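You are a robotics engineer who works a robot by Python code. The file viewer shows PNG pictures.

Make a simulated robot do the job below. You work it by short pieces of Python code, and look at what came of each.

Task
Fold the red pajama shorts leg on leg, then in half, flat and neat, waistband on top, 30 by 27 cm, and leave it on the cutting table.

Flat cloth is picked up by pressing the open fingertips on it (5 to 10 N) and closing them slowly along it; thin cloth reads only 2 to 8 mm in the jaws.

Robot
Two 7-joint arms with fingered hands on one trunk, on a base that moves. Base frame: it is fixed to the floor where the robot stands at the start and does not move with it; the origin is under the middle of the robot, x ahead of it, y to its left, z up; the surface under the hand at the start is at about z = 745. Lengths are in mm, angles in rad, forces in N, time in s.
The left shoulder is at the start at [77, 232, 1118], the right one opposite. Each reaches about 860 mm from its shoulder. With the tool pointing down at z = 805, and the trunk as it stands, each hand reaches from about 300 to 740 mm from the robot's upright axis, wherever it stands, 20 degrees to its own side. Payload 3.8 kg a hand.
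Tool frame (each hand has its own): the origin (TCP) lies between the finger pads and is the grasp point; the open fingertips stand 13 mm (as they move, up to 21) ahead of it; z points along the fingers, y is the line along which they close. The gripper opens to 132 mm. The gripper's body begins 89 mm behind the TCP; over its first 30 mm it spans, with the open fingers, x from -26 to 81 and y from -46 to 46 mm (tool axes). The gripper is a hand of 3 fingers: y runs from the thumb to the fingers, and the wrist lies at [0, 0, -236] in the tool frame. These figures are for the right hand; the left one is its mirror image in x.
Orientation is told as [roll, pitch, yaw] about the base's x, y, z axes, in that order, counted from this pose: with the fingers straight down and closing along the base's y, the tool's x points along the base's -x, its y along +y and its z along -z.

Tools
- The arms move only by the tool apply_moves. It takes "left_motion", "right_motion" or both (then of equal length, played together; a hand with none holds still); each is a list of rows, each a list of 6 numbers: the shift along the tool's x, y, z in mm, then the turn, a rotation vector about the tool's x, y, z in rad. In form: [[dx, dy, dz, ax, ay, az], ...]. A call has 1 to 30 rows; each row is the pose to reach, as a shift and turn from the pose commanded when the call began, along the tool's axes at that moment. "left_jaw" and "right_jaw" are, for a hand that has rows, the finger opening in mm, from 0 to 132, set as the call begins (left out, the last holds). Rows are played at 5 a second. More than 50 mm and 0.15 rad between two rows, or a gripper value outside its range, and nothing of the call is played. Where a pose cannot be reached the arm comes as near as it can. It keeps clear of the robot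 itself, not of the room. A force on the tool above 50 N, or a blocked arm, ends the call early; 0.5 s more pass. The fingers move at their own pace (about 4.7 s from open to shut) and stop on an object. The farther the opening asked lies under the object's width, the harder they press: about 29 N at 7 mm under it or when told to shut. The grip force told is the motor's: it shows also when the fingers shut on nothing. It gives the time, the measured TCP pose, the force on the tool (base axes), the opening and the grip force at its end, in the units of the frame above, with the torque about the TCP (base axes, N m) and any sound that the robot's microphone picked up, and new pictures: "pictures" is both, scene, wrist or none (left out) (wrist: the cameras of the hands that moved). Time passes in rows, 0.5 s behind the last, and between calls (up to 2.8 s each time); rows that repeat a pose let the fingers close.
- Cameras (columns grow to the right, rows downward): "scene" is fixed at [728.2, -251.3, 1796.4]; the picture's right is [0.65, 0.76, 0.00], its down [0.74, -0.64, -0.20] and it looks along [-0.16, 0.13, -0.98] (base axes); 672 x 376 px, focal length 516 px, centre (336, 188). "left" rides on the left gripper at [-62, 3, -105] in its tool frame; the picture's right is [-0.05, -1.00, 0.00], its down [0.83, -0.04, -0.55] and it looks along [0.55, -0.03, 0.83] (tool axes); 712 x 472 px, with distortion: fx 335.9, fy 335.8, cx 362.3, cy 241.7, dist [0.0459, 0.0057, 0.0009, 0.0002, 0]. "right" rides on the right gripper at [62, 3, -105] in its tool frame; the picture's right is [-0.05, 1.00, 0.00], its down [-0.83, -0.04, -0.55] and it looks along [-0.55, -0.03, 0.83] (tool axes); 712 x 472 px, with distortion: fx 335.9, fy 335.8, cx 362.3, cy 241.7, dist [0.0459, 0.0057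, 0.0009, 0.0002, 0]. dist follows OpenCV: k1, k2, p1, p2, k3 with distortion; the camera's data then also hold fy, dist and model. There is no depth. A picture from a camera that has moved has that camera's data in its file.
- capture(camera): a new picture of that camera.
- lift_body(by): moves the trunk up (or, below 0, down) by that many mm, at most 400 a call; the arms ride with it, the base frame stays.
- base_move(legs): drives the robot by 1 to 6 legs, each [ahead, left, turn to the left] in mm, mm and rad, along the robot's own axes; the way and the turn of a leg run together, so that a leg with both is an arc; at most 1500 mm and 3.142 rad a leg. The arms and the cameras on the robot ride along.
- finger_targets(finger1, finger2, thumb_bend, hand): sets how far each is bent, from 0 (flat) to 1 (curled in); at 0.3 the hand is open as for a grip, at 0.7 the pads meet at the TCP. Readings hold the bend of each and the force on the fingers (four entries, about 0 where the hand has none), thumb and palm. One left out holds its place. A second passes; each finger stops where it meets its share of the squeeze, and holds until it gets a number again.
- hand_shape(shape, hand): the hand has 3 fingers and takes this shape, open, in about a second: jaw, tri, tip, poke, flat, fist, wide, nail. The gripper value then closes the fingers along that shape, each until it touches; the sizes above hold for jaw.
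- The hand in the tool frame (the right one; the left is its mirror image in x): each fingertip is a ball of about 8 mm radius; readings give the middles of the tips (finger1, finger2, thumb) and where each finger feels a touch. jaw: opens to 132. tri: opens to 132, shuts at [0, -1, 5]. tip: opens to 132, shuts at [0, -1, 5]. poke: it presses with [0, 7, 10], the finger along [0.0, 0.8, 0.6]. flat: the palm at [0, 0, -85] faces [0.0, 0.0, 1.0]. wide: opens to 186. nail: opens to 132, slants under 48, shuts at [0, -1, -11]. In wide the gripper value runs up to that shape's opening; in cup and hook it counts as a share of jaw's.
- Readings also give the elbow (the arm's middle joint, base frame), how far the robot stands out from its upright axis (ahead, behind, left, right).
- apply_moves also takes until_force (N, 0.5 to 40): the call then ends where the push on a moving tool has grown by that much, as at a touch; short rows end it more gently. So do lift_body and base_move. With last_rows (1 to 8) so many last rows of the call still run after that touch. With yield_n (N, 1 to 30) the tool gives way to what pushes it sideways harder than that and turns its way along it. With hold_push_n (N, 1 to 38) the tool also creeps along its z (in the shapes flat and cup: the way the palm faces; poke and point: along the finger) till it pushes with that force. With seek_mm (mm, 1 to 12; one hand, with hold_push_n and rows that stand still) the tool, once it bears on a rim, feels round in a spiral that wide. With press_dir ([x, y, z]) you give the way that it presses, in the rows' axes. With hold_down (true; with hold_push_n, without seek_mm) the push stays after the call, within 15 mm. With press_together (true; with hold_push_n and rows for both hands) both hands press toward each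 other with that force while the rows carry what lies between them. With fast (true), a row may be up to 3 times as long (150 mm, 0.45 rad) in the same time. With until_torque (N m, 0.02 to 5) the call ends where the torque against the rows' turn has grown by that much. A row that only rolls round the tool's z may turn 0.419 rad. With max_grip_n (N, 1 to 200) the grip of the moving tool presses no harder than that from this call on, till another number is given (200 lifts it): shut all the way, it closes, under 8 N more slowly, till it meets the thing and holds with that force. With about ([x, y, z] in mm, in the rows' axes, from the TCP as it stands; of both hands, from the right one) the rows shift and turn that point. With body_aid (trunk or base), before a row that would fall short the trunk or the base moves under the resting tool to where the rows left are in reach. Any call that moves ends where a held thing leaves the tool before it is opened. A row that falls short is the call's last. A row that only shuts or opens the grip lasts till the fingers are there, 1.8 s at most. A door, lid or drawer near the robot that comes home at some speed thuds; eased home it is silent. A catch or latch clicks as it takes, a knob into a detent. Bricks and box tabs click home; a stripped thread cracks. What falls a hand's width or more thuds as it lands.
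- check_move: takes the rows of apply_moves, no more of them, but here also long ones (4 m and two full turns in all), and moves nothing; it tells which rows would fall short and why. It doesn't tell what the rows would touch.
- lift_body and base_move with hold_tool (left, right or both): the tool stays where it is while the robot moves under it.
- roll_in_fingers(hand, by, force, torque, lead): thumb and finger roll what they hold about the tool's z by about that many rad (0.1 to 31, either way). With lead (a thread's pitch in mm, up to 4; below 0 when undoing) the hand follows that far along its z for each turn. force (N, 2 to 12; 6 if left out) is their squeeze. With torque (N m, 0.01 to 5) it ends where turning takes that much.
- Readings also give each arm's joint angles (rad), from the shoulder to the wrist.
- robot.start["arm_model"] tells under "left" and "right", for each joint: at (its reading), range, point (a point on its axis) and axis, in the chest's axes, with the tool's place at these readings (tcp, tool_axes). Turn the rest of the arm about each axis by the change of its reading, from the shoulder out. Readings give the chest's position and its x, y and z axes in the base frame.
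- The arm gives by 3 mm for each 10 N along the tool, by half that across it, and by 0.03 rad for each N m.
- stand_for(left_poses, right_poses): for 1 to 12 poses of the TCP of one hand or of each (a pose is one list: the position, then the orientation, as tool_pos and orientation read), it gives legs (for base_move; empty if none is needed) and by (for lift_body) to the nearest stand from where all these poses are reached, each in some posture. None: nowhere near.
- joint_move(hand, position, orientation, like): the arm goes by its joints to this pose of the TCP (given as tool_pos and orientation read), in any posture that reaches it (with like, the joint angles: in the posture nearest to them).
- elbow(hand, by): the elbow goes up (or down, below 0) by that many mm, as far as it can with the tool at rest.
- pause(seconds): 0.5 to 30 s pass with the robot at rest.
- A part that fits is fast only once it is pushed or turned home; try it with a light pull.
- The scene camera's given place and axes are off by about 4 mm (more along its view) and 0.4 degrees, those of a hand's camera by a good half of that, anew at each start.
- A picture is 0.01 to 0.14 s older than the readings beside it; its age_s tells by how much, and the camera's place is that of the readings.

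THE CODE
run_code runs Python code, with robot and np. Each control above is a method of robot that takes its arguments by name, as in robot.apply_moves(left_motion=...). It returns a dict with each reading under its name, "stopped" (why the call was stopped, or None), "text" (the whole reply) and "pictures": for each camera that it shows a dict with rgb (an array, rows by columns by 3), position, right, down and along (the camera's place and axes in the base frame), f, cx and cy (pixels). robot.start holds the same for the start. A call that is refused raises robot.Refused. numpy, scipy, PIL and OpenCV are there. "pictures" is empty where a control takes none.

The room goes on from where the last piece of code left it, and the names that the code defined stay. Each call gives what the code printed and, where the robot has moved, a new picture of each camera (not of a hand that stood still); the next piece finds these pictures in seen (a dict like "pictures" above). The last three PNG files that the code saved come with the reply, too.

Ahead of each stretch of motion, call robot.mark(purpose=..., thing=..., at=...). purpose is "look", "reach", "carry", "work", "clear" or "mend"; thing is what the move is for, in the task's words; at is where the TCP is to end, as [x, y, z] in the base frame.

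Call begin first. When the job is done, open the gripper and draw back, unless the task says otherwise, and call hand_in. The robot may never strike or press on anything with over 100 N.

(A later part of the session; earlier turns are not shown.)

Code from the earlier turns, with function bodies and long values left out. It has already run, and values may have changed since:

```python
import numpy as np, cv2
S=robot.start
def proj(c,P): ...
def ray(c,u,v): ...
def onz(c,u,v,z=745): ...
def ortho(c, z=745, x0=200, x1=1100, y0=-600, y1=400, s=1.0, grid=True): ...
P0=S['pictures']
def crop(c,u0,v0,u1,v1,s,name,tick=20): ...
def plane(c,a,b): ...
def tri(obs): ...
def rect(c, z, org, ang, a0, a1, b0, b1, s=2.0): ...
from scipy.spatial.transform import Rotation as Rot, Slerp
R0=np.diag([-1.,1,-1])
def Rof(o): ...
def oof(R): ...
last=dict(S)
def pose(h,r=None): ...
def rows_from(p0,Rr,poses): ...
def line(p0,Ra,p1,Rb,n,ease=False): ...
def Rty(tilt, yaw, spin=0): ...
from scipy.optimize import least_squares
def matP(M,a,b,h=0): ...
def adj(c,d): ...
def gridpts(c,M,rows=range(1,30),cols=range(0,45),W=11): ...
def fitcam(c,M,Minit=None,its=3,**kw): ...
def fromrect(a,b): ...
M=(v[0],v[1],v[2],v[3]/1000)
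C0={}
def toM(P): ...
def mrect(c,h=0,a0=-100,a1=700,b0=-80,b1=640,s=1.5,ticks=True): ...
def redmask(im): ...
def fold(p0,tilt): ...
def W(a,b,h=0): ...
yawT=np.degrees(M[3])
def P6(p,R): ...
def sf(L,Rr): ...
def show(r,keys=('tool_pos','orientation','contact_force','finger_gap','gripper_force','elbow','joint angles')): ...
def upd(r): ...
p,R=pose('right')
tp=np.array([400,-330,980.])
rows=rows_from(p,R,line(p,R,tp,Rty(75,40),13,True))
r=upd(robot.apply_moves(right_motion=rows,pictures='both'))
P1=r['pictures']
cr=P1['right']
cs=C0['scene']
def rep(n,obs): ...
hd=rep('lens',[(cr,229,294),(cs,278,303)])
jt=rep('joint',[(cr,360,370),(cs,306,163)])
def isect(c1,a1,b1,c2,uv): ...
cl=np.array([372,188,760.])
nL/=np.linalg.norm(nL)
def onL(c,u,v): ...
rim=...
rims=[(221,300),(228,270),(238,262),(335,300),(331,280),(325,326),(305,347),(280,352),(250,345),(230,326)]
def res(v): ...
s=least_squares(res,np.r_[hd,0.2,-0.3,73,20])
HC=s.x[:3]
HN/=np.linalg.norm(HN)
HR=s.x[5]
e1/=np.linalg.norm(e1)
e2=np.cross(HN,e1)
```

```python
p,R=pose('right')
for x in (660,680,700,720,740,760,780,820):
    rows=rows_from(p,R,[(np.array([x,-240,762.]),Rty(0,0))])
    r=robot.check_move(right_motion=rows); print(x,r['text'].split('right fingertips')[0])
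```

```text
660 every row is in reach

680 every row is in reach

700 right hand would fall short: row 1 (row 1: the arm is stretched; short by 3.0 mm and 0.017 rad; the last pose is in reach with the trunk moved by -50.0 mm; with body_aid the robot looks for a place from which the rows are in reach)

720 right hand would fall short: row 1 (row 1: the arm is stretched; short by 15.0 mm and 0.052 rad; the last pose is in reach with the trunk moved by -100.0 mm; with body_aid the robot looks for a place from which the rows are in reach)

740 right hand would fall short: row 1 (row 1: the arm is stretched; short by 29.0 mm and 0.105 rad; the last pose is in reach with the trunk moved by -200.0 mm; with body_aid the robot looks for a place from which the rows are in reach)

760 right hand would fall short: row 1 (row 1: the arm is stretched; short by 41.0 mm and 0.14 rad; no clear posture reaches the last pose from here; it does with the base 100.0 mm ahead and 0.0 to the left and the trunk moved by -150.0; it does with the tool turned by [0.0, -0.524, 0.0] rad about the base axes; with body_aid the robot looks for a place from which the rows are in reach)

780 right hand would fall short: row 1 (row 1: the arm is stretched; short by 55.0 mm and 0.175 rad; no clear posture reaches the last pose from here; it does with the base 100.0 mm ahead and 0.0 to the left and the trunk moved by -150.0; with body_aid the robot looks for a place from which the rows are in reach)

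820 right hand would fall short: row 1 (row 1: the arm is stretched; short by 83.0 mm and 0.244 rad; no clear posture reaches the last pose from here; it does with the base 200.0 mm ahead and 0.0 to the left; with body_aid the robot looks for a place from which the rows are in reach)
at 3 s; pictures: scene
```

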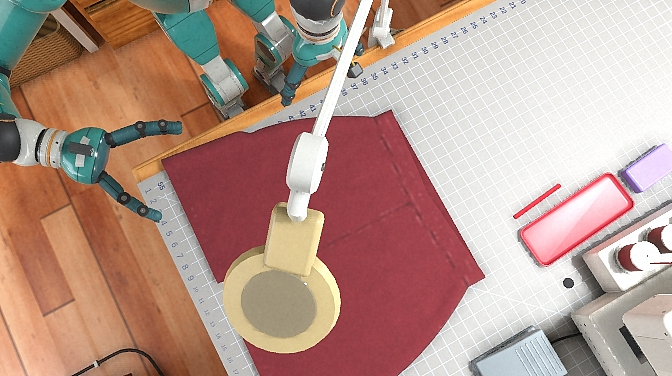

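```python
AM=S['arm_model']
def fk(h,q):
    m=AM[h]; Rr=np.eye(3); t=np.zeros(3); pts=[]; axs=[]
    for i in range(7):
        p=np.array(m['point'][i]); a=np.array(m['axis'][i]); a=a/np.linalg.norm(a)
        pw=Rr@p+t; aw=Rr@a; pts.append(pw); axs.append(aw)
        D=Rot.from_rotvec(aw*(q[i]-m['at'][i])).as_matrix()
        Rr=D@Rr; t=D@(t-pw)+pw
    return Rr@np.array(m['tcp'])+t, Rr@np.array(m['tool_axes']).T, np.array(pts), np.array(axs)
def chest(r=None):
    r=r or last; return np.array(r['chest position']),np.array(r['chest axes']).T
def fkw(h,q,ch):
    p,Rr,pts,ax=fk(h,q); c,Cm=ch
    return c+Cm@p,Cm@Rr,c+pts@Cm.T,ax@Cm.T
for h in('left','right'):
    p,Rr,pts,ax=fkw(h,last[h+'_joint angles'],chest()); print(h,p.round(1),oof(Rr).round(3),'\n',pts.round())
def segd(p0,p1,q0,q1):
    t=np.linspace(0,1,25)[:,None]; P=p0+(p1-p0)*t; d=q1-q0
    s=np.clip(((P-q0)@d)/max(d@d,1e-9),0,1)[:,None]; return np.linalg.norm(P-q0-s*d,axis=1).min()
Z0=M[2]
def Wz(a,b,z): return W(a,b,z-Z0)
LAMP=[(Wz(-70,570,760),Wz(-70,570,860),32,'clamp'),(Wz(-65,558,860),Wz(-18,505,1185),22,'post'),(Wz(-15,503,1188),Wz(-15,503,1189),34,'lampelbow'),
      (Wz(-15,503,1188),Wz(215,268,1243),24,'lamparm'),(jt,jt+1,34,'joint'),(Wz(262,218,1215),Wz(300,180,1175),38,'neck')]
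for t in np.radians(np.arange(0,360,30)):
    f=lambda t:HC+HN*9+(HR-8)*(e1*np.cos(t)+e2*np.sin(t))
    LAMP.append((f(t),f(t+np.pi/6),15,'head'))
LAMP.append((HC+HN*9,HC+HN*10,15,'head'))
def caps(h,p,Rr,pts):
    sx=1 if h=='right' else -1
    T=lambda v:p+Rr@np.array(v,float)
    return [(pts[1],pts[1]+1,72,'shoulder'),(pts[1],pts[3],56,'upper'),(pts[3],pts[5],48,'fore'),(pts[5],T([0,0,-100]),46,'hand'),
            (T([sx*62,0,-105]),T([sx*50,0,-130]),22,'cam'),(T([0,0,-100]),T([0,0,-10]),45,'fingers')]
def clear(h,q,ch):
    p,Rr,pts,ax=fkw(h,q,ch); best=(1e9,)
    for c in caps(h,p,Rr,pts):
        for l in LAMP:
            d=segd(c[0],c[1],l[0],l[1])-c[2]-l[2]
            if d<best[0]: best=(round(d),c[3],l[3])
    return best
for h in('left','right'): print(h,clear(h,last[h+'_joint angles'],chest()))
def swivel(pts):
    s,e,w=pts[1],pts[3],pts[5]; u=(w-s)/np.linalg.norm(w-s); dn=np.array([0,0,-1.]); dn-=u*(dn@u); dn/=np.linalg.norm(dn)
    v=e-s; return np.degrees(np.arctan2(v@np.cross(u,dn),v@dn))
def ik(h,p,Rr,ch,q0,sw=None,wq=1.0):
    lo,hi=np.array(AM[h]['range']).T; q0=np.clip(q0,lo+.031,hi-.031)
    def res(q):
        pp,RR,pts,_=fkw(h,q,ch)
        o=[pp-p,Rot.from_matrix(RR@Rr.T).as_rotvec()*250,(q-q0)*wq*0.3]
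        if sw is not None: o.append([((swivel(pts)-sw+180)%360-180)*0.3])
        return np.concatenate(o)
    s=least_squares(res,q0,bounds=(lo+.03,hi-.03),max_nfev=60,xtol=1e-4,ftol=1e-4)
    return s.x,np.linalg.norm(s.fun[:6])
for h in('left','right'):
    print(h,swivel(fkw(h,S[h+'_joint angles'],chest(S))[2]),swivel(fkw(h,last[h+'_joint angles'],chest())[2]))
```

```text
left [436.5 -28.7 990.7] [ 0.002  0.    -0.005] 
 [[  53.  174. 1089.]
 [  78.  231. 1117.]
 [ 154.  244. 1175.]
 [ 343.  245. 1302.]
 [ 390.  157. 1289.]
 [ 437.  -29. 1227.]
 [ 437.  -29. 1172.]]
right [ 400.7 -330.7  979.7] [-0.    -1.314  0.697] 
 [[  53. -174. 1089.]
 [  53. -243. 1089.]
 [  22. -308. 1024.]
 [ -27. -476.  878.]
 [  61. -494.  923.]
 [ 225. -477. 1040.]
 [ 266. -443. 1026.]]
left (-11, 'fore', 'lamparm')
right (234, 'fingers', 'head')
left 127.89533268152786 127.87143925028398
right -114.4415048390556 -47.68399466984355
at 3 s; pictures: none, as the robot has not moved
```

```python
def jac(p,pts,ax): return np.vstack([np.cross(ax,p-pts).T/1000,ax.T])
def track(h,q,poses,ch,k=0.0,wt=None,sub=4,qn=None):
    lo,hi=np.array(AM[h]['range']).T; q=np.array(q,float); out=[]
    wt=np.ones(7) if wt is None else wt
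    qn=(lo+hi)/2 if qn is None else qn
    for pt,Rt in poses:
        for i in range(sub+2):
            p,Rr,pts,ax=fkw(h,q,ch); e=np.r_[(pt-p)/1000,Rot.from_matrix(Rt@Rr.T).as_rotvec()]/max(sub-i,1)
            J=jac(p,pts,ax); Wi=np.diag(1/wt); Jp=Wi@J.T@np.linalg.inv(J@Wi@J.T+1e-5*np.eye(6))
            dq=Jp@e+(np.eye(7)-Jp@J)@(k*(qn-q))*(i<sub)/sub
            q=np.clip(q+dq,lo+.02,hi-.02)
        out.append(q.copy())
    return np.array(out)
p,R=pose('right',S); path=line(p,R,np.array([400,-330,980.]),Rty(75,40),13,True)
print(last['right_joint angles'])
for k in (0,0.02,0.05,0.1,0.3):
    Q=track('right',S['right_joint angles'],path,chest(),k); print(k,Q[-1].round(2),swivel(fkw('right',Q[-1],chest())[2]).round())
def chestat(a,b,head,dz=0):
    pitch=np.radians(24.3-dz*0.03); c=np.array([35-dz*0.13,0,1097+dz]); t=M[3]+np.radians(head)
    Rz=Rot.from_euler('z',t).as_matrix(); o=W(a,b); o[2]=0
    return o+Rz@c,Rz@Rot.from_euler('y',pitch).as_matrix()
def RT(tilt,yaw,spin=0,lean=0):
    # yaw relative to the mat; lean>0 moves the wrist to the right of the fingers
    return (Rot.from_euler('z',yawT+yaw,degrees=True)*Rot.from_euler('x',lean,degrees=True)*Rot.from_euler('y',-tilt,degrees=True)*Rot.from_euler('z',spin,degrees=True)).as_matrix()@R0
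def wr(p,Rr): return p-236*Rr[:,2]
for b in (100,140,180):
  for hd_ in (0,6,12,18):
    ch=chestat(-190,b,hd_,-100); o=[]
    for h,p,yw in(('left',Wz(464,448,768),15),('right',Wz(568,48,768),6)):
        s=fkw(h,[1.5,0.6,0,0.3,0,1.4,0],ch)[2][1]
        o.append([round(np.linalg.norm(wr(p,RT(t,yw))-s)) for t in (0,10,15,20)])
    print(b,hd_,o)
```

```text
[-0.021, 0.738, 0.824, 2.349, -1.356, 1.04, 1.012]
0 [ 0.35  0.44  0.98  2.37 -1.52  1.55  1.09] -17.0
0.02 [ 0.26  0.51  0.93  2.36 -1.49  1.43  1.08] -25.0
0.05 [ 0.14  0.6   0.88  2.36 -1.44  1.27  1.06] -34.0
0.1 [ 2.23  2.54 -2.22  2.36 -0.19  0.41 -0.09] -102.0
0.3 [ 1.95  2.44 -2.07  2.37  0.32  0.42 -0.57] -114.0
100 0 [[573, 532, 512, 492], [691, 651, 631, 612]]
100 6 [[596, 555, 535, 516], [665, 624, 605, 585]]
100 12 [[621, 580, 560, 541], [639, 599, 579, 559]]
100 18 [[647, 606, 586, 566], [615, 574, 554, 535]]
140 0 [[566, 526, 506, 486], [682, 641, 621, 601]]
140 6 [[590, 550, 530, 511], [656, 615, 595, 575]]
140 12 [[616, 575, 556, 536], [630, 589, 569, 550]]
140 18 [[642, 602, 582, 563], [606, 565, 545, 526]]
180 0 [[563, 523, 503, 484], [674, 633, 613, 594]]
180 6 [[588, 548, 528, 509], [649, 608, 587, 568]]
180 12 [[613, 574, 554, 535], [624, 583, 563, 543]]
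180 18 [[640, 600, 581, 562], [601, 560, 540, 520]]
at 3 s; pictures: none, as the robot has not moved
```

```python
def probe(X,Y,th=0,reach=715):
    Rz=Rot.from_euler('z',th).as_matrix(); o=np.array([X,Y,0.])
    L=[(o+Rz@np.array([reach,y,762]),Rz@R0) for y in(240,)]; Rr=[(o+Rz@np.array([reach,y,762]),Rz@R0) for y in(-240,)]
    return sf(L,Rr)
for X in (150,200,225,250):
    for Y in (0,-75,-150,-225,-300):
        print(X,Y,toM([X,Y]).round(),probe(X,Y))
```

```text
150 0 [-250.  332.] ([[225.0, 0.0, 0.0]], -100.0, array([-178.,  344.]), 12)
150 -75 [-234.  258.] ([[225.0, 0.0, 0.0]], -100.0, array([-178.,  344.]), 12)
150 -150 [-218.  185.] ([[600.0, -600.0, 0.0], [0.0, 0.0, 0.262]], 0.0, array([ 312., -166.]), 27)
150 -225 [-202.  112.] ([[600.0, -600.0, 0.0], [0.0, 0.0, 0.262]], 0.0, array([ 312., -166.]), 27)
150 -300 [-186.   38.] ([[600.0, -600.0, 0.0], [0.0, 0.0, 0.262]], 0.0, array([ 312., -166.]), 27)
200 0 [-201.  342.] None
200 -75 [-185.  269.] None
200 -150 [-169.  196.] ([[600.0, -600.0, 0.0], [0.0, 0.0, 0.262]], 0.0, array([ 312., -166.]), 27)
200 -225 [-153.  122.] ([[600.0, -600.0, 0.0], [0.0, 0.0, 0.262]], 0.0, array([ 312., -166.]), 27)
200 -300 [-137.   49.] ([[600.0, -600.0, 0.0], [0.0, 0.0, 0.262]], 0.0, array([ 312., -166.]), 27)
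225 0 [-177.  347.] None
225 -75 [-161.  274.] None
225 -150 [-145.  201.] ([[600.0, -600.0, 0.0], [0.0, 0.0, 0.262]], 0.0, array([ 312., -166.]), 27)
225 -225 [-129.  128.] ([[600.0, -600.0, 0.0], [0.0, 0.0, 0.262]], 0.0, array([ 312., -166.]), 27)
225 -300 [-113.   54.] ([[600.0, -600.0, 0.0], [0.0, 0.0, 0.262]], 0.0, array([ 312., -166.]), 27)
250 0 [-152.  353.] None
250 -75 [-136.  279.] None
250 -150 [-120.  206.] ([[675.0, -600.0, 0.0], [0.0, 0.0, 0.524]], 0.0, array([ 386., -151.]), 42)
250 -225 [-104.  133.] ([[675.0, -600.0, 0.0], [0.0, 0.0, 0.524]], 0.0, array([ 386., -151.]), 42)
250 -300 [-89.  60.] ([[600.0, -600.0, 0.0], [0.0, 0.0, 0.262]], 0.0, array([ 312., -166.]), 27)
at 3 s; pictures: scene
```

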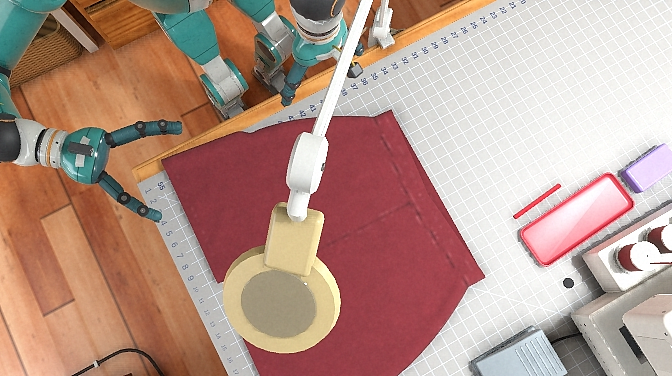

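```python
for X in (0,75,150,225,300):
    for Y in (150,75,0,-75,-150,-225,-300,-375,-450,-525):
        r=probe(X,Y,0,685)
        print(X,Y,toM([X,Y]).round(),None if r is None else (r[0],r[1]))
```

```text
0 150 [-428.  446.] ([[150.0, 75.0, 0.0]], 0.0)
0 75 [-412.  373.] ([[150.0, 0.0, 0.0]], 0.0)
0 0 [-396.  300.] ([[150.0, 0.0, 0.0]], 0.0)
0 -75 [-381.  226.] ([[150.0, 0.0, 0.0]], 0.0)
0 -150 [-365.  153.] ([[150.0, -75.0, 0.0]], 0.0)
0 -225 [-349.   80.] ([[150.0, -75.0, 0.0]], -100.0)
0 -300 [-333.    7.] ([[225.0, 0.0, 0.0]], -100.0)
0 -375 [-317.  -67.] ([[225.0, 0.0, 0.0]], -100.0)
0 -450 [-301. -140.] ([[225.0, -675.0, 0.0]], -300.0)
0 -525 [-285. -213.] ([[150.0, -675.0, 0.0]], -100.0)
75 150 [-355.  462.] ([[225.0, 75.0, 0.0]], 0.0)
75 75 [-339.  389.] ([[225.0, 0.0, 0.0]], 0.0)
75 0 [-323.  316.] ([[225.0, 0.0, 0.0]], 0.0)
75 -75 [-307.  242.] ([[225.0, 0.0, 0.0]], 0.0)
75 -150 [-291.  169.] ([[225.0, 0.0, 0.0]], -100.0)
75 -225 [-276.   96.] ([[225.0, 0.0, 0.0]], -100.0)
75 -300 [-260.   22.] ([[225.0, 0.0, 0.0]], -100.0)
75 -375 [-244.  -51.] ([[225.0, -675.0, 0.0], [0.0, 0.0, 0.262]], -100.0)
75 -450 [-228. -124.] ([[225.0, -675.0, 0.0], [0.0, 0.0, 0.262]], -200.0)
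75 -525 [-212. -197.] ([[225.0, -675.0, 0.0]], -100.0)
150 150 [-282.  478.] ([[225.0, 0.0, 0.0]], -100.0)
150 75 [-266.  405.] ([[225.0, 0.0, 0.0]], -100.0)
150 0 [-250.  332.] ([[225.0, 0.0, 0.0]], -100.0)
150 -75 [-234.  258.] ([[225.0, 0.0, 0.0]], -100.0)
150 -150 [-218.  185.] ([[600.0, -600.0, 0.0], [0.0, 0.0, 0.262]], 0.0)
150 -225 [-202.  112.] ([[600.0, -600.0, 0.0], [0.0, 0.0, 0.262]], 0.0)
150 -300 [-186.   38.] ([[600.0, -600.0, 0.0], [0.0, 0.0, 0.262]], 0.0)
150 -375 [-170.  -35.] ([[600.0, -600.0, 0.0], [0.0, 0.0, 0.262]], 0.0)
150 -450 [-155. -108.] ([[225.0, -675.0, 0.0]], -200.0)
150 -525 [-139. -182.] ([[600.0, -525.0, 0.0], [0.0, 0.0, 1.571]], 0.0)
225 150 [-208.  494.] None
225 75 [-193.  421.] None
225 0 [-177.  347.] None
225 -75 [-161.  274.] None
225 -150 [-145.  201.] ([[600.0, -600.0, 0.0], [0.0, 0.0, 0.262]], 0.0)
225 -225 [-129.  128.] ([[600.0, -600.0, 0.0], [0.0, 0.0, 0.262]], 0.0)
225 -300 [-113.   54.] ([[600.0, -600.0, 0.0], [0.0, 0.0, 0.262]], 0.0)
225 -375 [-97. -19.] ([[600.0, -600.0, 0.0], [0.0, 0.0, 0.262]], 0.0)
225 -450 [-81. -92.] None
225 -525 [ -65. -166.] ([[600.0, -525.0, 0.0], [0.0, 0.0, 1.571]], 0.0)
300 150 [-135.  510.] None
300 75 [-119.  437.] None
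300 0 [-103.  363.] None
300 -75 [-87. 290.] None
300 -150 [-72. 217.] ([[675.0, -600.0, 0.0], [0.0, 0.0, 0.524]], 0.0)
300 -225 [-56. 143.] ([[675.0, -600.0, 0.0], [0.0, 0.0, 0.524]], 0.0)
300 -300 [-40.  70.] ([[600.0, -600.0, 0.0], [0.0, 0.0, 0.262]], 0.0)
300 -375 [-24.  -3.] ([[600.0, -600.0, 0.0], [0.0, 0.0, 0.262]], 0.0)
300 -450 [ -8. -76.] ([[600.0, -600.0, 0.0], [0.0, 0.0, 0.262]], 0.0)
300 -525 [   8. -150.] ([[600.0, -600.0, 0.0], [0.0, 0.0, 0.262]], 0.0)
at 3 s; pictures: scene
```

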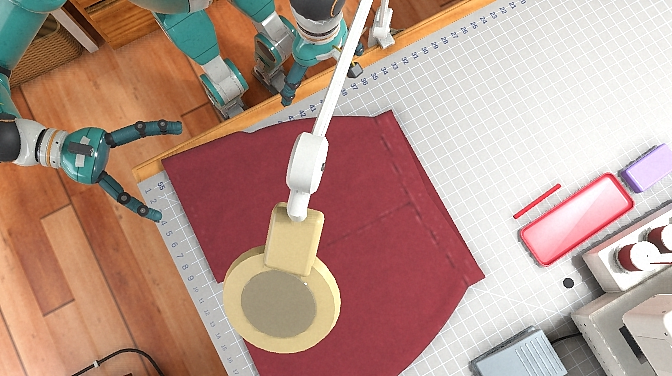

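```python
def chestat(a,b,head):
    pitch=np.radians(24.3); c=np.array([37,1.5,1097.]); t=M[3]+np.radians(head)
    Rz=Rot.from_euler('z',t).as_matrix(); o=W(a,b); o[2]=0
    return o+Rz@c,Rz@Rot.from_euler('y',pitch).as_matrix()
for s in np.linspace(0,1,11):
    ch=chestat(-398-10*s,297-242*s,11.9+1.1*s)
    print(round(s,1),clear('left',last['left_joint angles'],ch),clear('right',last['right_joint angles'],ch))
for a in(-200,-215):
 for b in (20,55,90):
  for hd_ in (10,13,16):
    ch=chestat(a,b,hd_); o=[]
    for h,p,yw in(('left',Wz(464,448,768),15),('right',Wz(568,48,768),10)):
        s=fkw(h,[1.5,0.6,0,0.3,0,1.4,0],ch)[2][1]
        o.append([round(np.linalg.norm(wr(p,RT(t,yw))-s)) for t in (10,15,20,25)])
    print(a,b,hd_,o)
crop(P0['left'],150,150,560,472,3,'a.png',20)
```

```text
0.0 (-10, 'fore', 'lamparm') (235, 'fingers', 'head')
0.1 (4, 'fore', 'lamparm') (241, 'fingers', 'head')
0.2 (18, 'fore', 'lamparm') (247, 'fingers', 'head')
0.3 (30, 'fore', 'lampelbow') (256, 'fingers', 'head')
0.4 (42, 'fore', 'lampelbow') (266, 'fingers', 'head')
0.5 (55, 'fore', 'lampelbow') (277, 'fingers', 'head')
0.6 (68, 'fore', 'lampelbow') (289, 'fingers', 'head')
0.7 (77, 'upper', 'lampelbow') (303, 'fingers', 'head')
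0.8 (88, 'upper', 'lampelbow') (317, 'fingers', 'head')
0.9 (101, 'upper', 'lampelbow') (333, 'fingers', 'head')
1.0 (116, 'upper', 'lampelbow') (349, 'fingers', 'head')
-200 20 10 [[617, 598, 580, 563], [659, 640, 623, 606]]
-200 20 13 [[629, 610, 592, 575], [646, 628, 610, 593]]
-200 20 16 [[641, 622, 604, 587], [634, 615, 597, 580]]
-200 55 10 [[608, 589, 571, 554], [647, 628, 610, 593]]
-200 55 13 [[621, 602, 583, 566], [635, 616, 598, 581]]
-200 55 16 [[633, 614, 596, 579], [622, 603, 585, 568]]
-200 90 10 [[602, 583, 565, 548], [637, 618, 600, 583]]
-200 90 13 [[614, 595, 577, 560], [625, 606, 588, 570]]
-200 90 16 [[627, 608, 590, 573], [612, 593, 575, 558]]
-215 20 10 [[631, 612, 594, 577], [673, 654, 636, 619]]
-215 20 13 [[643, 624, 606, 589], [660, 641, 624, 607]]
-215 20 16 [[656, 637, 618, 601], [648, 629, 611, 594]]
-215 55 10 [[623, 604, 586, 568], [661, 642, 624, 607]]
-215 55 13 [[635, 616, 598, 581], [649, 630, 612, 595]]
-215 55 16 [[648, 629, 610, 593], [636, 617, 599, 582]]
-215 90 10 [[616, 597, 579, 562], [651, 632, 614, 597]]
-215 90 13 [[629, 610, 592, 575], [639, 620, 602, 585]]
-215 90 16 [[642, 623, 604, 587], [627, 608, 590, 572]]
at 3 s; pictures: a.png
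```

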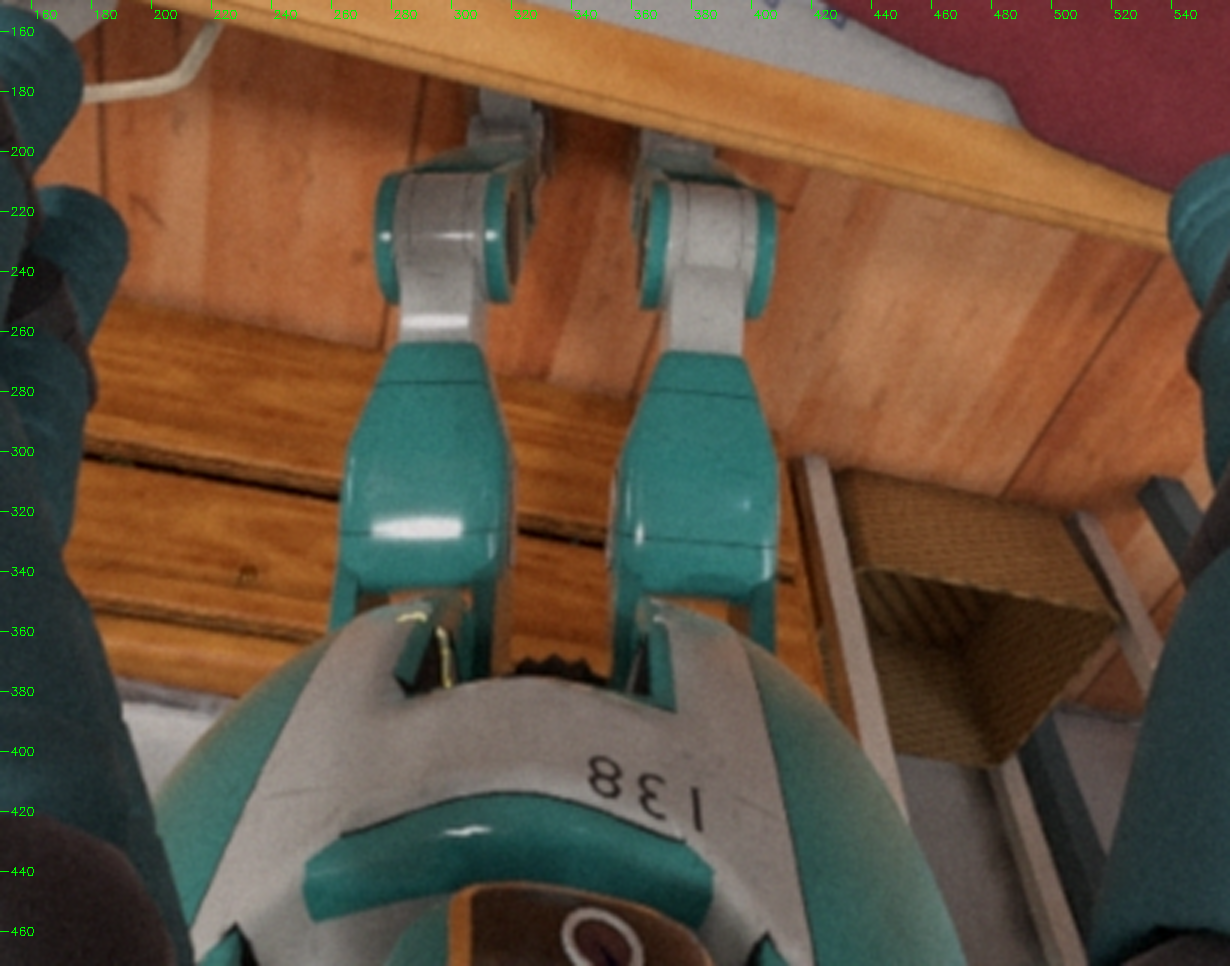

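```python
robot.mark(purpose='reach',thing='red pajama shorts',at=[385,-250,990])
r=upd(robot.base_move(legs=[[-54,-230,0.02]])); show(r); print(r['text'][:300]); print(r.get('stands out'), toM(r['robot x, y, heading'][:2]))
P2={'scene':r['pictures']['scene'],'left':robot.capture(camera='left')['pictures']['left'],'right':robot.capture(camera='right')['pictures']['right']}
```

```text
t 5.8 stopped None
left {'tool_pos': [384.3, -251.8, 990.3], 'orientation': [0.001, 0.001, 0.016], 'contact_force': [0.1, 0.2, 0.0], 'finger_gap': 131.8, 'gripper_force': 0.1, 'elbow': [285.0, 19.0, 1301.9], 'joint angles': [2.599, 0.684, -1.815, 1.686, -0.937, 1.26, -0.251]} M [ 32.4 135.1]
right {'tool_pos': [355.2, -553.5, 979.9], 'orientation': [-0.002, -1.309, 0.721], 'contact_force': [-1.3, -1.0, -0.1], 'finger_gap': 131.8, 'gripper_force': 0.1, 'elbow': [-69.0, -710.0, 878.9], 'joint angles': [-0.023, 0.74, 0.824, 2.353, -1.36, 1.038, 1.018]} M [  67.9 -165.9]
[-53.1, -238.3, 0.024] [-17.4, -232.2, 1096.9] [[0.9111, 0.0206, -0.4117], [-0.0228, 0.9997, -0.0005], [0.4116, 0.0099, 0.9113]] [-396.0, 85.0]
time_s: 5.8
left_tool_pos: [384.3, -251.8, 990.3]
left_orientation: [0.001, 0.001, 0.016]
left_contact_force: [0.1, 0.2, 0.0]
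left_wrist_torque: [-0.05, 0.02, 0.01]
left_finger_gap: 131.8
left_gripper_force: 0.1
left_shape: jaw
left_bend: [0.3, 0.3, 0.3]
left_finger forces: [0.0, 0.0, 0.1, 0.1, 0.0,
[530.0, 280.0, 310.0, 550.0] [-397.88274688   55.63463476]
at 6 s; pictures: scene, right, left
```

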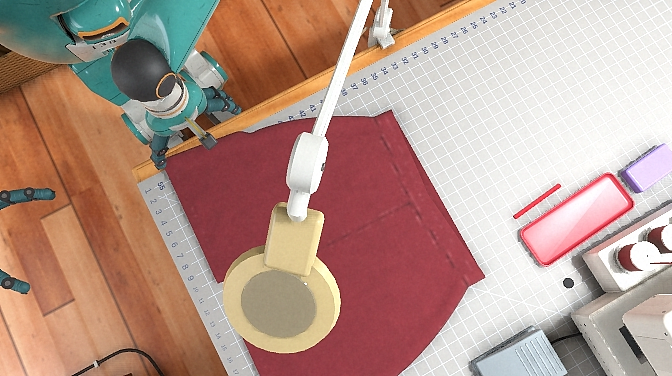

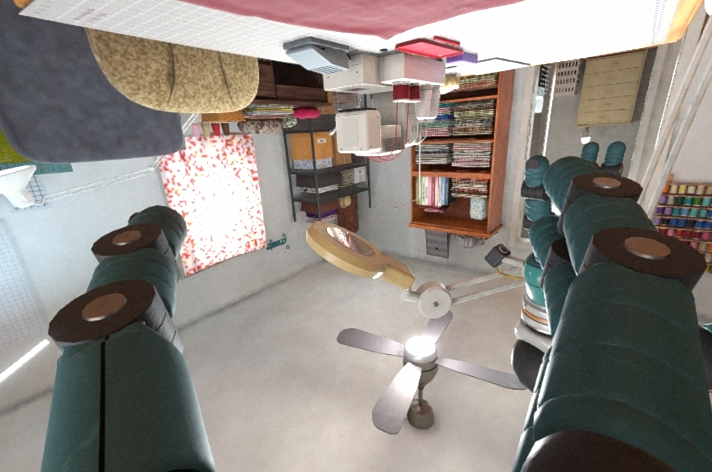

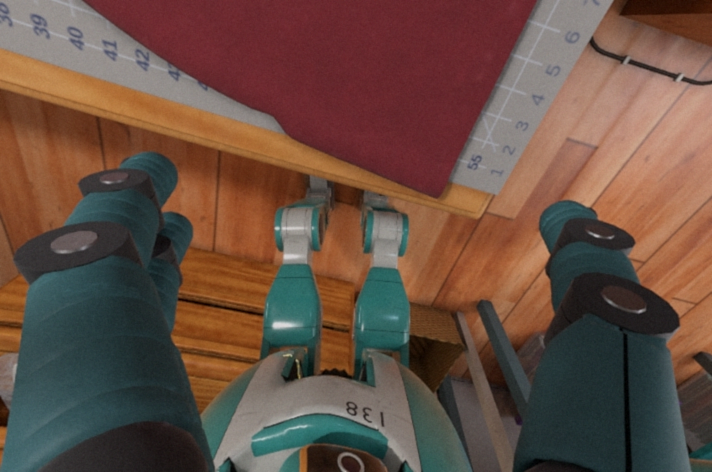

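```python
print('138',tri([(P2['left'],365,412),(cs,105,45)]))
def sweep(h,p,Rr,ch,q0,sws):
    o=[]; q=np.array(q0)
    for sw in sws:
        q,e=ik(h,p,Rr,ch,q,sw); pts=fkw(h,q,ch)[2]
        o.append((sw,round(e,1),round(swivel(pts)),q.round(2).tolist(),toM(pts[3]).round().tolist(),round(pts[3][2]),clear(h,q,ch)))
    return o
def sim(h,q,path,ch,k=0.06,every=3):
    Q=track(h,q,path,ch,k)
    for i,qq in enumerate(Q):
        if i%every==every-1 or i==len(Q)-1:
            p,_,pts,_=fkw(h,qq,ch); print(' ',i,qq.round(2),'sw',round(swivel(pts)),'elbow',toM(pts[3]).round(),round(pts[3][2]),clear(h,qq,ch),round(np.linalg.norm(p-path[i][0])))
    return Q
ch=chest()
pl,Rl=pose('left'); pr,Rr=pose('right')
tl=Wz(215,380,835); Rtl=RT(20,15)
pathL=line(pl,Rl,tl,Rtl,26,True)
for k in(0,0.06): print('L',k); QL=sim('left',last['left_joint angles'],pathL,ch,k,5)
tr=Wz(320,-110,850)
def spinpath(p0,Ra,p1,Rb,n,sgn):
    # Rb = target; roll by sgn*180 about own z spread along the way
    Rb0=Rb@Rot.from_euler('z',180,degrees=True).as_matrix()
    t=np.arange(1,n+1)/n; t=0.7*t+0.3*(3*t*t-2*t**3); sl=Slerp([0,1],Rot.from_matrix([Ra,Rb0]))
    return [(p0+(p1-p0)*s,sl(min(s,1)).as_matrix()@Rot.from_euler('z',sgn*180*s,degrees=True).as_matrix()) for s in t]
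for sgn in(1,-1):
    pathR=spinpath(pr,Rr,tr,RT(18,10,180),26,sgn); print('R',sgn)
    rw=rows_from(pr,Rr,pathR); print(max(np.linalg.norm(Rot.from_matrix(pathR[i][1].T@pathR[i+1][1]).as_rotvec()) for i in range(25)))
    QR=sim('right',last['right_joint angles'],pathR,ch,0.06,5)
print('left at the pre pose, swivels'); 
for o in sweep('left',tl,Rtl,ch,QL[-1],[120,90,60,30,0]): print(o)
print('after driving')
for o in sweep('left',tl+W(195,0)-W(0,0),Rtl,chestat(-203,56,13.6),QL[-1],[120,90,60,30,0]): print(o)
```

```text
138 (array([  96.9, -275.1,  893.4]), array([0.7, 0.7]))
L 0
  4 [ 2.56  0.73 -1.87  1.7  -1.03  1.21 -0.29] sw 128 elbow [-121.  399.] 1291 (90, 'upper', 'lampelbow') 0
  9 [ 2.49  0.79 -1.94  1.68 -1.15  1.12 -0.35] sw 128 elbow [-119.  424.] 1272 (64, 'fore', 'lamparm') 0
  14 [ 2.4   0.84 -2.01  1.62 -1.28  1.02 -0.42] sw 128 elbow [-116.  446.] 1247 (29, 'fore', 'lamparm') 0
  19 [ 2.31  0.86 -2.06  1.51 -1.37  0.92 -0.5 ] sw 129 elbow [-111.  461.] 1220 (5, 'fore', 'lampelbow') 0
  24 [ 2.23  0.86 -2.07  1.39 -1.41  0.84 -0.58] sw 129 elbow [-107.  468.] 1196 (-7, 'fore', 'lampelbow') 0
  25 [ 2.21  0.86 -2.07  1.38 -1.41  0.83 -0.59] sw 130 elbow [-106.  469.] 1192 (-8, 'fore', 'lampelbow') 0
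L 0.06
  4 [ 2.43  0.76 -1.7   1.7  -1.14  1.32 -0.23] sw 118 elbow [-109.  416.] 1261 (57, 'upper', 'lampelbow') 0
  9 [ 2.27  0.84 -1.62  1.69 -1.36  1.34 -0.27] sw 111 elbow [-106.  453.] 1218 (18, 'upper', 'lampelbow') 0
  14 [ 2.1   0.9  -1.57  1.62 -1.55  1.31 -0.37] sw 106 elbow [-110.  482.] 1176 (3, 'fore', 'lampelbow') 0
  19 [ 1.97  0.93 -1.51  1.51 -1.69  1.25 -0.49] sw 103 elbow [-115.  500.] 1139 (-4, 'fore', 'post') 0
  24 [ 1.87  0.92 -1.46  1.4  -1.78  1.19 -0.59] sw 100 elbow [-118.  506.] 1113 (-14, 'fore', 'post') 0
  25 [ 1.86  0.92 -1.45  1.38 -1.79  1.18 -0.6 ] sw 100 elbow [-118.  506.] 1109 (-15, 'fore', 'post') 0
R 1
0.17001926407699272
  4 [-0.12  1.08  0.67  2.33 -1.55  0.77  1.86] sw -67 elbow [-281. -462.] 966 (313, 'fingers', 'head') 0
  9 [ 0.12  1.28  0.43  2.24 -1.83  0.88  2.95] sw -73 elbow [-204. -462.] 1000 (288, 'fingers', 'head') 0
  14 [ 0.95  0.28  0.64  2.09 -2.67  1.99  2.98] sw 4 elbow [ -76. -172.] 833 (262, 'fingers', 'head') 14
  19 [ 1.21 -0.01  0.78  2.   -2.84  1.99  2.98] sw 26 elbow [-58. -53.] 868 (171, 'fingers', 'head') 114
  24 [ 1.45 -0.38  0.95  2.45 -2.84  1.65  2.98] sw 47 elbow [-99.  65.] 924 (102, 'fingers', 'head') 327
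  25 [ 1.46 -0.38  0.92  2.49 -2.84  1.51  2.98] sw 46 elbow [-97.  68.] 928 (128, 'fingers', 'head') 372
R -1
0.12476539449683141
  4 [-0.06  1.02  0.67  2.33 -1.58  0.85  0.83] sw -63 elbow [-278. -452.] 945 (313, 'fingers', 'head') 0
  9 [ 0.07  1.34  0.43  2.24 -1.82  0.81  0.66] sw -77 elbow [-205. -467.] 1019 (288, 'fingers', 'head') 0
  14 [ 0.65  1.56 -0.2   2.07 -1.88  0.9   0.29] sw -89 elbow [-118. -440.] 1077 (271, 'fingers', 'head') 0
  19 [ 1.14  1.36 -0.6   1.79 -1.91  1.22 -0.31] sw -82 elbow [ -44. -384.] 1055 (233, 'hand', 'head') 0
  24 [ 1.43  1.19 -0.86  1.45 -1.89  1.36 -0.86] sw -82 elbow [   7. -321.] 1059 (176, 'fore', 'head') 0
  25 [ 1.48  1.16 -0.9   1.39 -1.88  1.37 -0.96] sw -82 elbow [  14. -309.] 1061 (166, 'fore', 'head') 0
left at the pre pose, swivels
(120, np.float64(0.0), 120, [2.11, 0.9, -1.88, 1.38, -1.55, 0.94, -0.57], [-110.0, 486.0], 1168, (-7, 'fore', 'post'))
(90, np.float64(0.0), 90, [1.73, 0.9, -1.24, 1.38, -1.91, 1.29, -0.64], [-121.0, 509.0], 1078, (-14, 'fore', 'post'))
(60, np.float64(0.0), 60, [1.45, 0.71, -0.68, 1.37, -2.28, 1.59, -0.81], [-126.0, 484.0], 989, (10, 'fore', 'post'))
(30, np.float64(0.0), 30, [1.32, 0.42, -0.22, 1.36, -2.71, 1.8, -1.08], [-125.0, 421.0], 926, (65, 'fore', 'post'))
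(0, np.float64(0.6), 22, [1.3, 0.34, -0.11, 1.36, -2.83, 1.83, -1.17], [-124.0, 400.0], 916, (82, 'fore', 'post'))
after driving
(120, np.float64(0.0), 120, [2.11, 0.91, -1.88, 1.39, -1.55, 0.94, -0.58], [85.0, 485.0], 1168, (-38, 'upper', 'lamparm'))
(90, np.float64(0.0), 90, [1.73, 0.91, -1.24, 1.39, -1.91, 1.29, -0.64], [74.0, 508.0], 1078, (-3, 'upper', 'post'))
(60, np.float64(0.0), 60, [1.45, 0.72, -0.68, 1.38, -2.27, 1.6, -0.81], [69.0, 484.0], 989, (25, 'upper', 'post'))
(30, np.float64(0.0), 30, [1.31, 0.43, -0.22, 1.37, -2.71, 1.8, -1.09], [70.0, 420.0], 925, (78, 'upper', 'post'))
(0, np.float64(0.6), 22, [1.3, 0.35, -0.11, 1.37, -2.83, 1.84, -1.18], [72.0, 398.0], 915, (94, 'upper', 'post'))
at 6 s; pictures: none, as the robot has not moved
```

```python
pathR=spinpath(pr,Rr,tr,RT(18,10,180),23,-1)
print(max(np.linalg.norm(Rot.from_matrix(pathR[i][1].T@pathR[i+1][1]).as_rotvec()) for i in range(22)))
rw=rows_from(pr,Rr,pathR)
c=robot.check_move(right_motion=rw); print(c['text'])
if 'every row is in reach' in c['text']:
    robot.mark(purpose='reach',thing='far hem corner of the shorts',at=tr.round().tolist())
    r=upd(robot.apply_moves(right_motion=rw,pictures='both')); show(r); P3=r['pictures']
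    print(swivel(fkw('right',last['right_joint angles'],chest())[2]))
    crop(P3['right'],100,0,612,472,2.5,'a.png',20)
```

```text
0.14110842701852877
every row is in reach
right fingertips at the last pose, as now bent (base frame): [[623.0, -627.0, 849.0], [601.0, -626.0, 842.0], [618.0, -478.0, 846.0]]
t 10.8 stopped None
left {'tool_pos': [383.9, -252.7, 990.2], 'orientation': [0.001, 0.001, 0.016], 'contact_force': [0.0, 0.2, -0.1], 'finger_gap': 131.8, 'gripper_force': 0.0, 'elbow': [285.0, 19.0, 1301.9], 'joint angles': [2.599, 0.684, -1.815, 1.686, -0.937, 1.26, -0.251]} M [ 32.2 134.2]
right {'tool_pos': [612.9, -552.3, 849.8], 'orientation': [0.0, 0.314, 3.101], 'contact_force': [-0.4, -0.1, -0.1], 'finger_gap': 131.8, 'gripper_force': 0.2, 'elbow': [271.9, -675.0, 1029.9], 'joint angles': [1.372, 1.077, -0.686, 1.381, -2.007, 1.484, -1.002]} M [ 319.5 -110.1]
[-53.2, -238.6, 0.024] [-17.5, -233.0, 1096.9] [[0.9111, 0.0207, -0.4116], [-0.0228, 0.9997, -0.0001], [0.4115, 0.0095, 0.9114]] [-396.0, 85.0]
-71.91983796421759
at 11 s; pictures: scene, right, a.png
```

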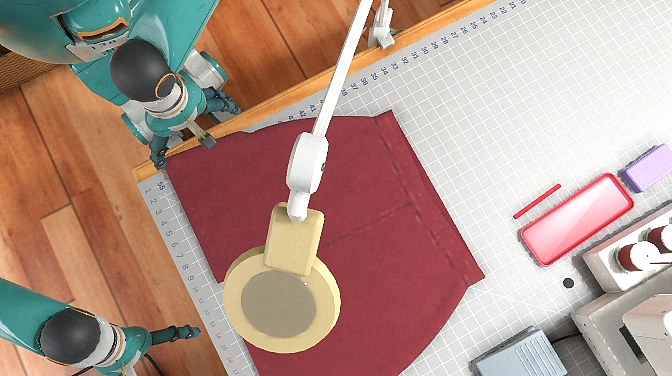

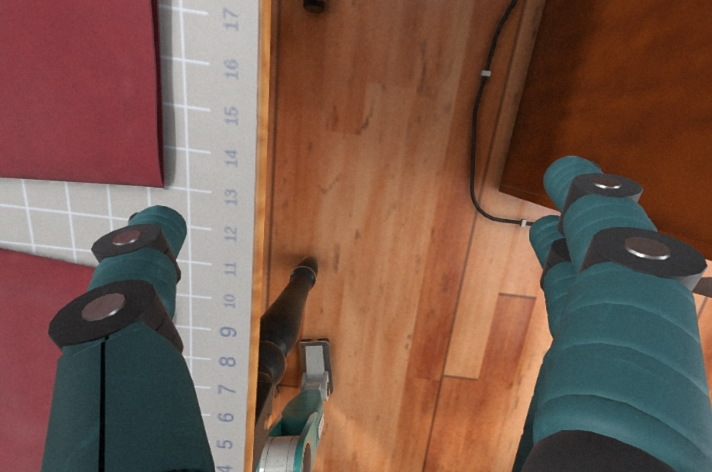

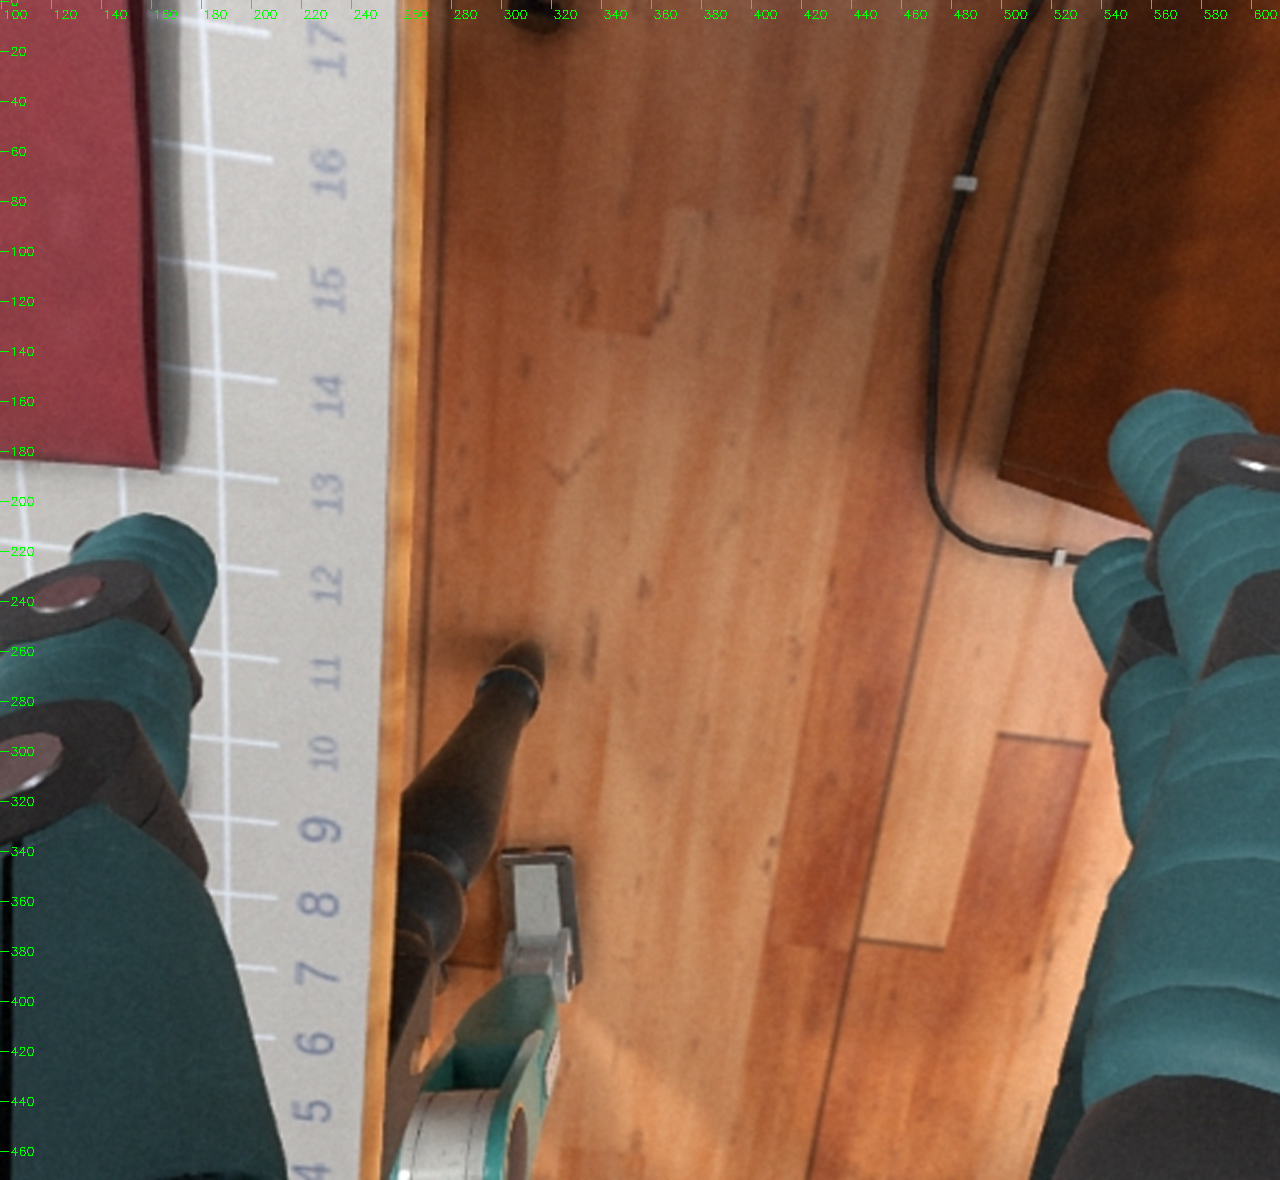

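```python
c3=P3['right']
cc,d,g,e=fitcam(c3,M,rows=range(5,20),cols=range(0,5)) if False else (c3,0,0,0)
for n,uv,z in [('leg foot',(309,263),0),('toe l',(299,340),25),('toe r',(328,340),25),('leg mid',(272,352),450),('leg mid',(272,352),400),('knee',(280,450),400),('far leg',(315,0),0)]:
    print(n,toM(onz(c3,*uv,z)).round())
for uv in [(163.5,187),(188,187),(185,106),(182,9)]:
    print(uv,toM(onz(c3,*uv,Z0)).round(1),toM(onz(c3,*uv,Z0+4)).round(1))
q_start=[-0.023,0.74,0.824,2.353,-1.36,1.038,1.018]
p,R=pose('right',S); path0=line(p,R,np.array([400,-330,980.]),Rty(75,40),13,True)
print('actual',[-0.021,0.738,0.824,2.349,-1.356,1.04,1.012],last['right_joint angles'])
def pred(h,q,path,ch,k,qn=None,wt=None): return track(h,q,path,ch,k,wt,qn=qn)
for k in (0.03,0.06,0.09,0.15):
  for nm,qn in(('mid',None),):
    a=pred('right',S['right_joint angles'],path0,chest(S),k,qn)[-1]; b=pred('right',q_start,pathR,chest(),k,qn)[-1]
    print(k,nm,a.round(2),b.round(2),round(swivel(fkw('right',b,chest())[2])))
```

```text
leg foot [-12.  25.]
toe l [-263.   31.]
toe r [-252.  -60.]
leg mid [-18.  13.]
leg mid [-53.  25.]
knee [-281.   -6.]
far leg [671.  63.]
(163.5, 187) [305.   20.3] [305.8  18. ]
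(188, 187) [307.1   4.8] [307.8   2.7]
(185, 106) [356.3   5.3] [356.2   3.2]
(182, 9) [406.8   4.7] [405.7   2.7]
actual [-0.021, 0.738, 0.824, 2.349, -1.356, 1.04, 1.012] [1.372, 1.077, -0.686, 1.381, -2.007, 1.484, -1.002]
0.03 mid [ 0.21  0.54  0.91  2.36 -1.47  1.37  1.07] [ 1.44  1.13 -0.82  1.38 -1.93  1.41 -0.97] -78
0.06 mid [ 0.11  0.62  0.87  2.36 -1.43  1.23  1.05] [ 1.47  1.15 -0.89  1.39 -1.89  1.38 -0.96] -81
0.09 mid [ 2.26  2.55 -2.24  2.36 -0.23  0.41 -0.05] [ 1.49  1.16 -0.93  1.39 -1.87  1.36 -0.95] -83
0.15 mid [ 2.14  2.5  -2.18  2.36 -0.01  0.4  -0.27] [ 1.52  1.18 -0.98  1.39 -1.84  1.34 -0.95] -85
at 11 s; pictures: none, as the robot has not moved
```

```python
ch=chest(); q0=np.array(last['left_joint angles'])
tl=Wz(215,300,822); Rtl=RT(22,12)
ql,e=ik('left',tl,Rtl,ch,[1.4,0.5,-0.4,1.4,-2.5,1.7,-0.9],45); print(ql.round(2),e)
for s in np.linspace(0,1,11):
    q=q0+(ql-q0)*s; p,Rr_,pts,_=fkw('left',q,ch); print(round(s,1),toM(p).round(),round(p[2]),'elbow',toM(pts[3]).round(),round(pts[3][2]),clear('left',q,ch))
print('drive')
for a in np.linspace(-398,-225,7):
    c=chestat(a,56,14); print(round(a),clear('left',ql,c),clear('right',last['right_joint angles'],c))
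chF=chestat(-225,56,14)
gL=Wz(463,450,768); RgL=RT(20,15); gR=Wz(568,46,768); RgR=RT(20,8,180)
for h,q,g,Rg in(('left',ql,gL,RgL),('right',last['right_joint angles'],gR,RgR)):
    p,Rr_,_,_=fkw(h,q,chF); print(h,toM(p).round())
    Q=sim(h,q,line(p,Rr_,g+[0,0,30],Rg,12)+line(g+[0,0,30],Rg,g,Rg,6)+[(g,Rg)]*10,chF,0.05,4)
    globals()['qg_'+h]=Q[-1]
```

```text
[ 1.37  0.46 -0.53  1.41 -2.55  1.7  -0.84] 6.34201743801249e-05
0.0 [ 32. 134.] 990 elbow [-122.  378.] 1302 (109, 'upper', 'lampelbow')
0.1 [ 51. 123.] 976 elbow [-102.  382.] 1270 (80, 'upper', 'lampelbow')
0.2 [ 71. 113.] 965 elbow [-86. 385.] 1236 (55, 'upper', 'lampelbow')
0.3 [ 93. 106.] 956 elbow [-75. 390.] 1200 (38, 'upper', 'lampelbow')
0.4 [118. 105.] 948 elbow [-67. 395.] 1163 (33, 'upper', 'lampelbow')
0.5 [143. 112.] 940 elbow [-64. 400.] 1126 (40, 'upper', 'lampelbow')
0.6 [169. 128.] 929 elbow [-66. 404.] 1087 (42, 'upper', 'post')
0.7 [192. 156.] 913 elbow [-72. 409.] 1049 (44, 'upper', 'post')
0.8 [209. 194.] 890 elbow [-82. 414.] 1012 (47, 'upper', 'post')
0.9 [218. 243.] 860 elbow [-97. 418.] 976 (52, 'upper', 'post')
1.0 [215. 300.] 822 elbow [-116.  422.] 941 (60, 'upper', 'post')
drive
-398 (60, 'upper', 'post') (162, 'fore', 'head')
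-369 (49, 'upper', 'post') (155, 'fore', 'head')
-340 (44, 'upper', 'post') (151, 'fore', 'head')
-312 (45, 'upper', 'post') (150, 'fore', 'head')
-283 (52, 'upper', 'post') (151, 'fore', 'head')
-254 (61, 'upper', 'post') (154, 'fore', 'head')
-225 (69, 'upper', 'post') (162, 'fore', 'head')
left [388. 303.]
  3 [ 1.48  0.61 -0.72  1.25 -2.33  1.51 -0.84] sw 59 elbow [ 61. 454.] 983 (40, 'upper', 'post') 0
  7 [ 1.58  0.67 -0.87  1.03 -2.17  1.35 -0.94] sw 69 elbow [ 69. 461.] 1015 (33, 'upper', 'post') 0
  11 [ 1.69  0.62 -0.99  0.67 -2.01  1.21 -1.15] sw 75 elbow [ 87. 439.] 1039 (50, 'upper', 'post') 0
  15 [ 1.69  0.61 -1.1   0.63 -1.92  1.14 -1.15] sw 81 elbow [ 88. 435.] 1037 (54, 'upper', 'post') 0
  19 [ 1.71  0.6  -1.18  0.6  -1.85  1.1  -1.16] sw 85 elbow [ 90. 432.] 1038 (56, 'upper', 'post') 0
  23 [ 1.72  0.61 -1.25  0.6  -1.79  1.08 -1.15] sw 89 elbow [ 90. 432.] 1042 (55, 'upper', 'post') 0
  27 [ 1.74  0.61 -1.3   0.6  -1.75  1.07 -1.15] sw 92 elbow [ 91. 432.] 1045 (55, 'upper', 'post') 0
right [ 496. -107.]
  3 [ 1.51  0.96 -0.86  1.22 -2.01  1.39 -0.96] sw -75 elbow [ 212. -255.] 1037 (129, 'fore', 'head') 0
  7 [ 1.63  0.81 -1.01  0.99 -1.99  1.3  -0.96] sw -79 elbow [ 228. -196.] 1043 (104, 'fore', 'head') 0
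  11 [ 1.75  0.58 -1.12  0.59 -1.93  1.18 -1.05] sw -81 elbow [ 229. -113.] 1050 (79, 'fore', 'head') 0
  15 [ 1.75  0.55 -1.21  0.54 -1.85  1.12 -1.07] sw -86 elbow [ 228. -106.] 1045 (87, 'fore', 'head') 0
  19 [ 1.75  0.54 -1.27  0.51 -1.8   1.09 -1.08] sw -89 elbow [ 227. -101.] 1043 (90, 'fore', 'head') 0
  23 [ 1.76  0.54 -1.32  0.51 -1.75  1.07 -1.07] sw -92 elbow [ 227. -101.] 1045 (89, 'fore', 'head') 0
  27 [ 1.77  0.54 -1.36  0.51 -1.71  1.06 -1.07] sw -94 elbow [ 227. -101.] 1047 (89, 'fore', 'head') 0
at 11 s; pictures: none, as the robot has not moved
```

```python
robot.mark(purpose='reach',thing='far waistband corner of the shorts',at=tl.round().tolist())
r=upd(robot.joint_move(hand='left',position=tl.tolist(),orientation=oof(Rtl).tolist(),like=ql.tolist())); show(r)
print(swivel(fkw('left',last['left_joint angles'],chest())[2]),clear('left',last['left_joint angles'],chest()))
for a in np.linspace(-398,-225,7):
    c=chestat(a,56,14); print(round(a),clear('left',last['left_joint angles'],c))
```

```text
t 13.8 stopped None
left {'tool_pos': [596.9, -129.5, 822.2], 'orientation': [0.0, -0.385, -0.007], 'contact_force': [0.3, 0.0, -0.2], 'finger_gap': 131.8, 'gripper_force': 0.1, 'elbow': [302.0, 67.1, 949.0], 'joint angles': [1.393, 0.497, -0.585, 1.419, -2.498, 1.677, -0.803]} M [214.3 299.7]
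right {'tool_pos': [612.9, -552.7, 850.5], 'orientation': [0.0, 0.318, 3.098], 'contact_force': [-0.3, -0.2, -0.4], 'finger_gap': 131.8, 'gripper_force': 0.0, 'elbow': [271.9, -676.1, 1029.0], 'joint angles': [1.368, 1.077, -0.677, 1.384, -2.012, 1.485, -1.0]} M [ 319.6 -110.5]
[-53.2, -238.6, 0.024] [-17.7, -233.1, 1096.8] [[0.9111, 0.0208, -0.4116], [-0.0228, 0.9997, 0.0], [0.4115, 0.0094, 0.9114]] [-396.0, 85.0]
48.47117910639418 (52, 'upper', 'post')
-398 (53, 'upper', 'post')
-369 (41, 'upper', 'post')
-340 (35, 'upper', 'post')
-312 (37, 'upper', 'post')
-283 (44, 'upper', 'post')
-254 (54, 'upper', 'post')
-225 (63, 'upper', 'post')
at 14 s; pictures: scene, left
```

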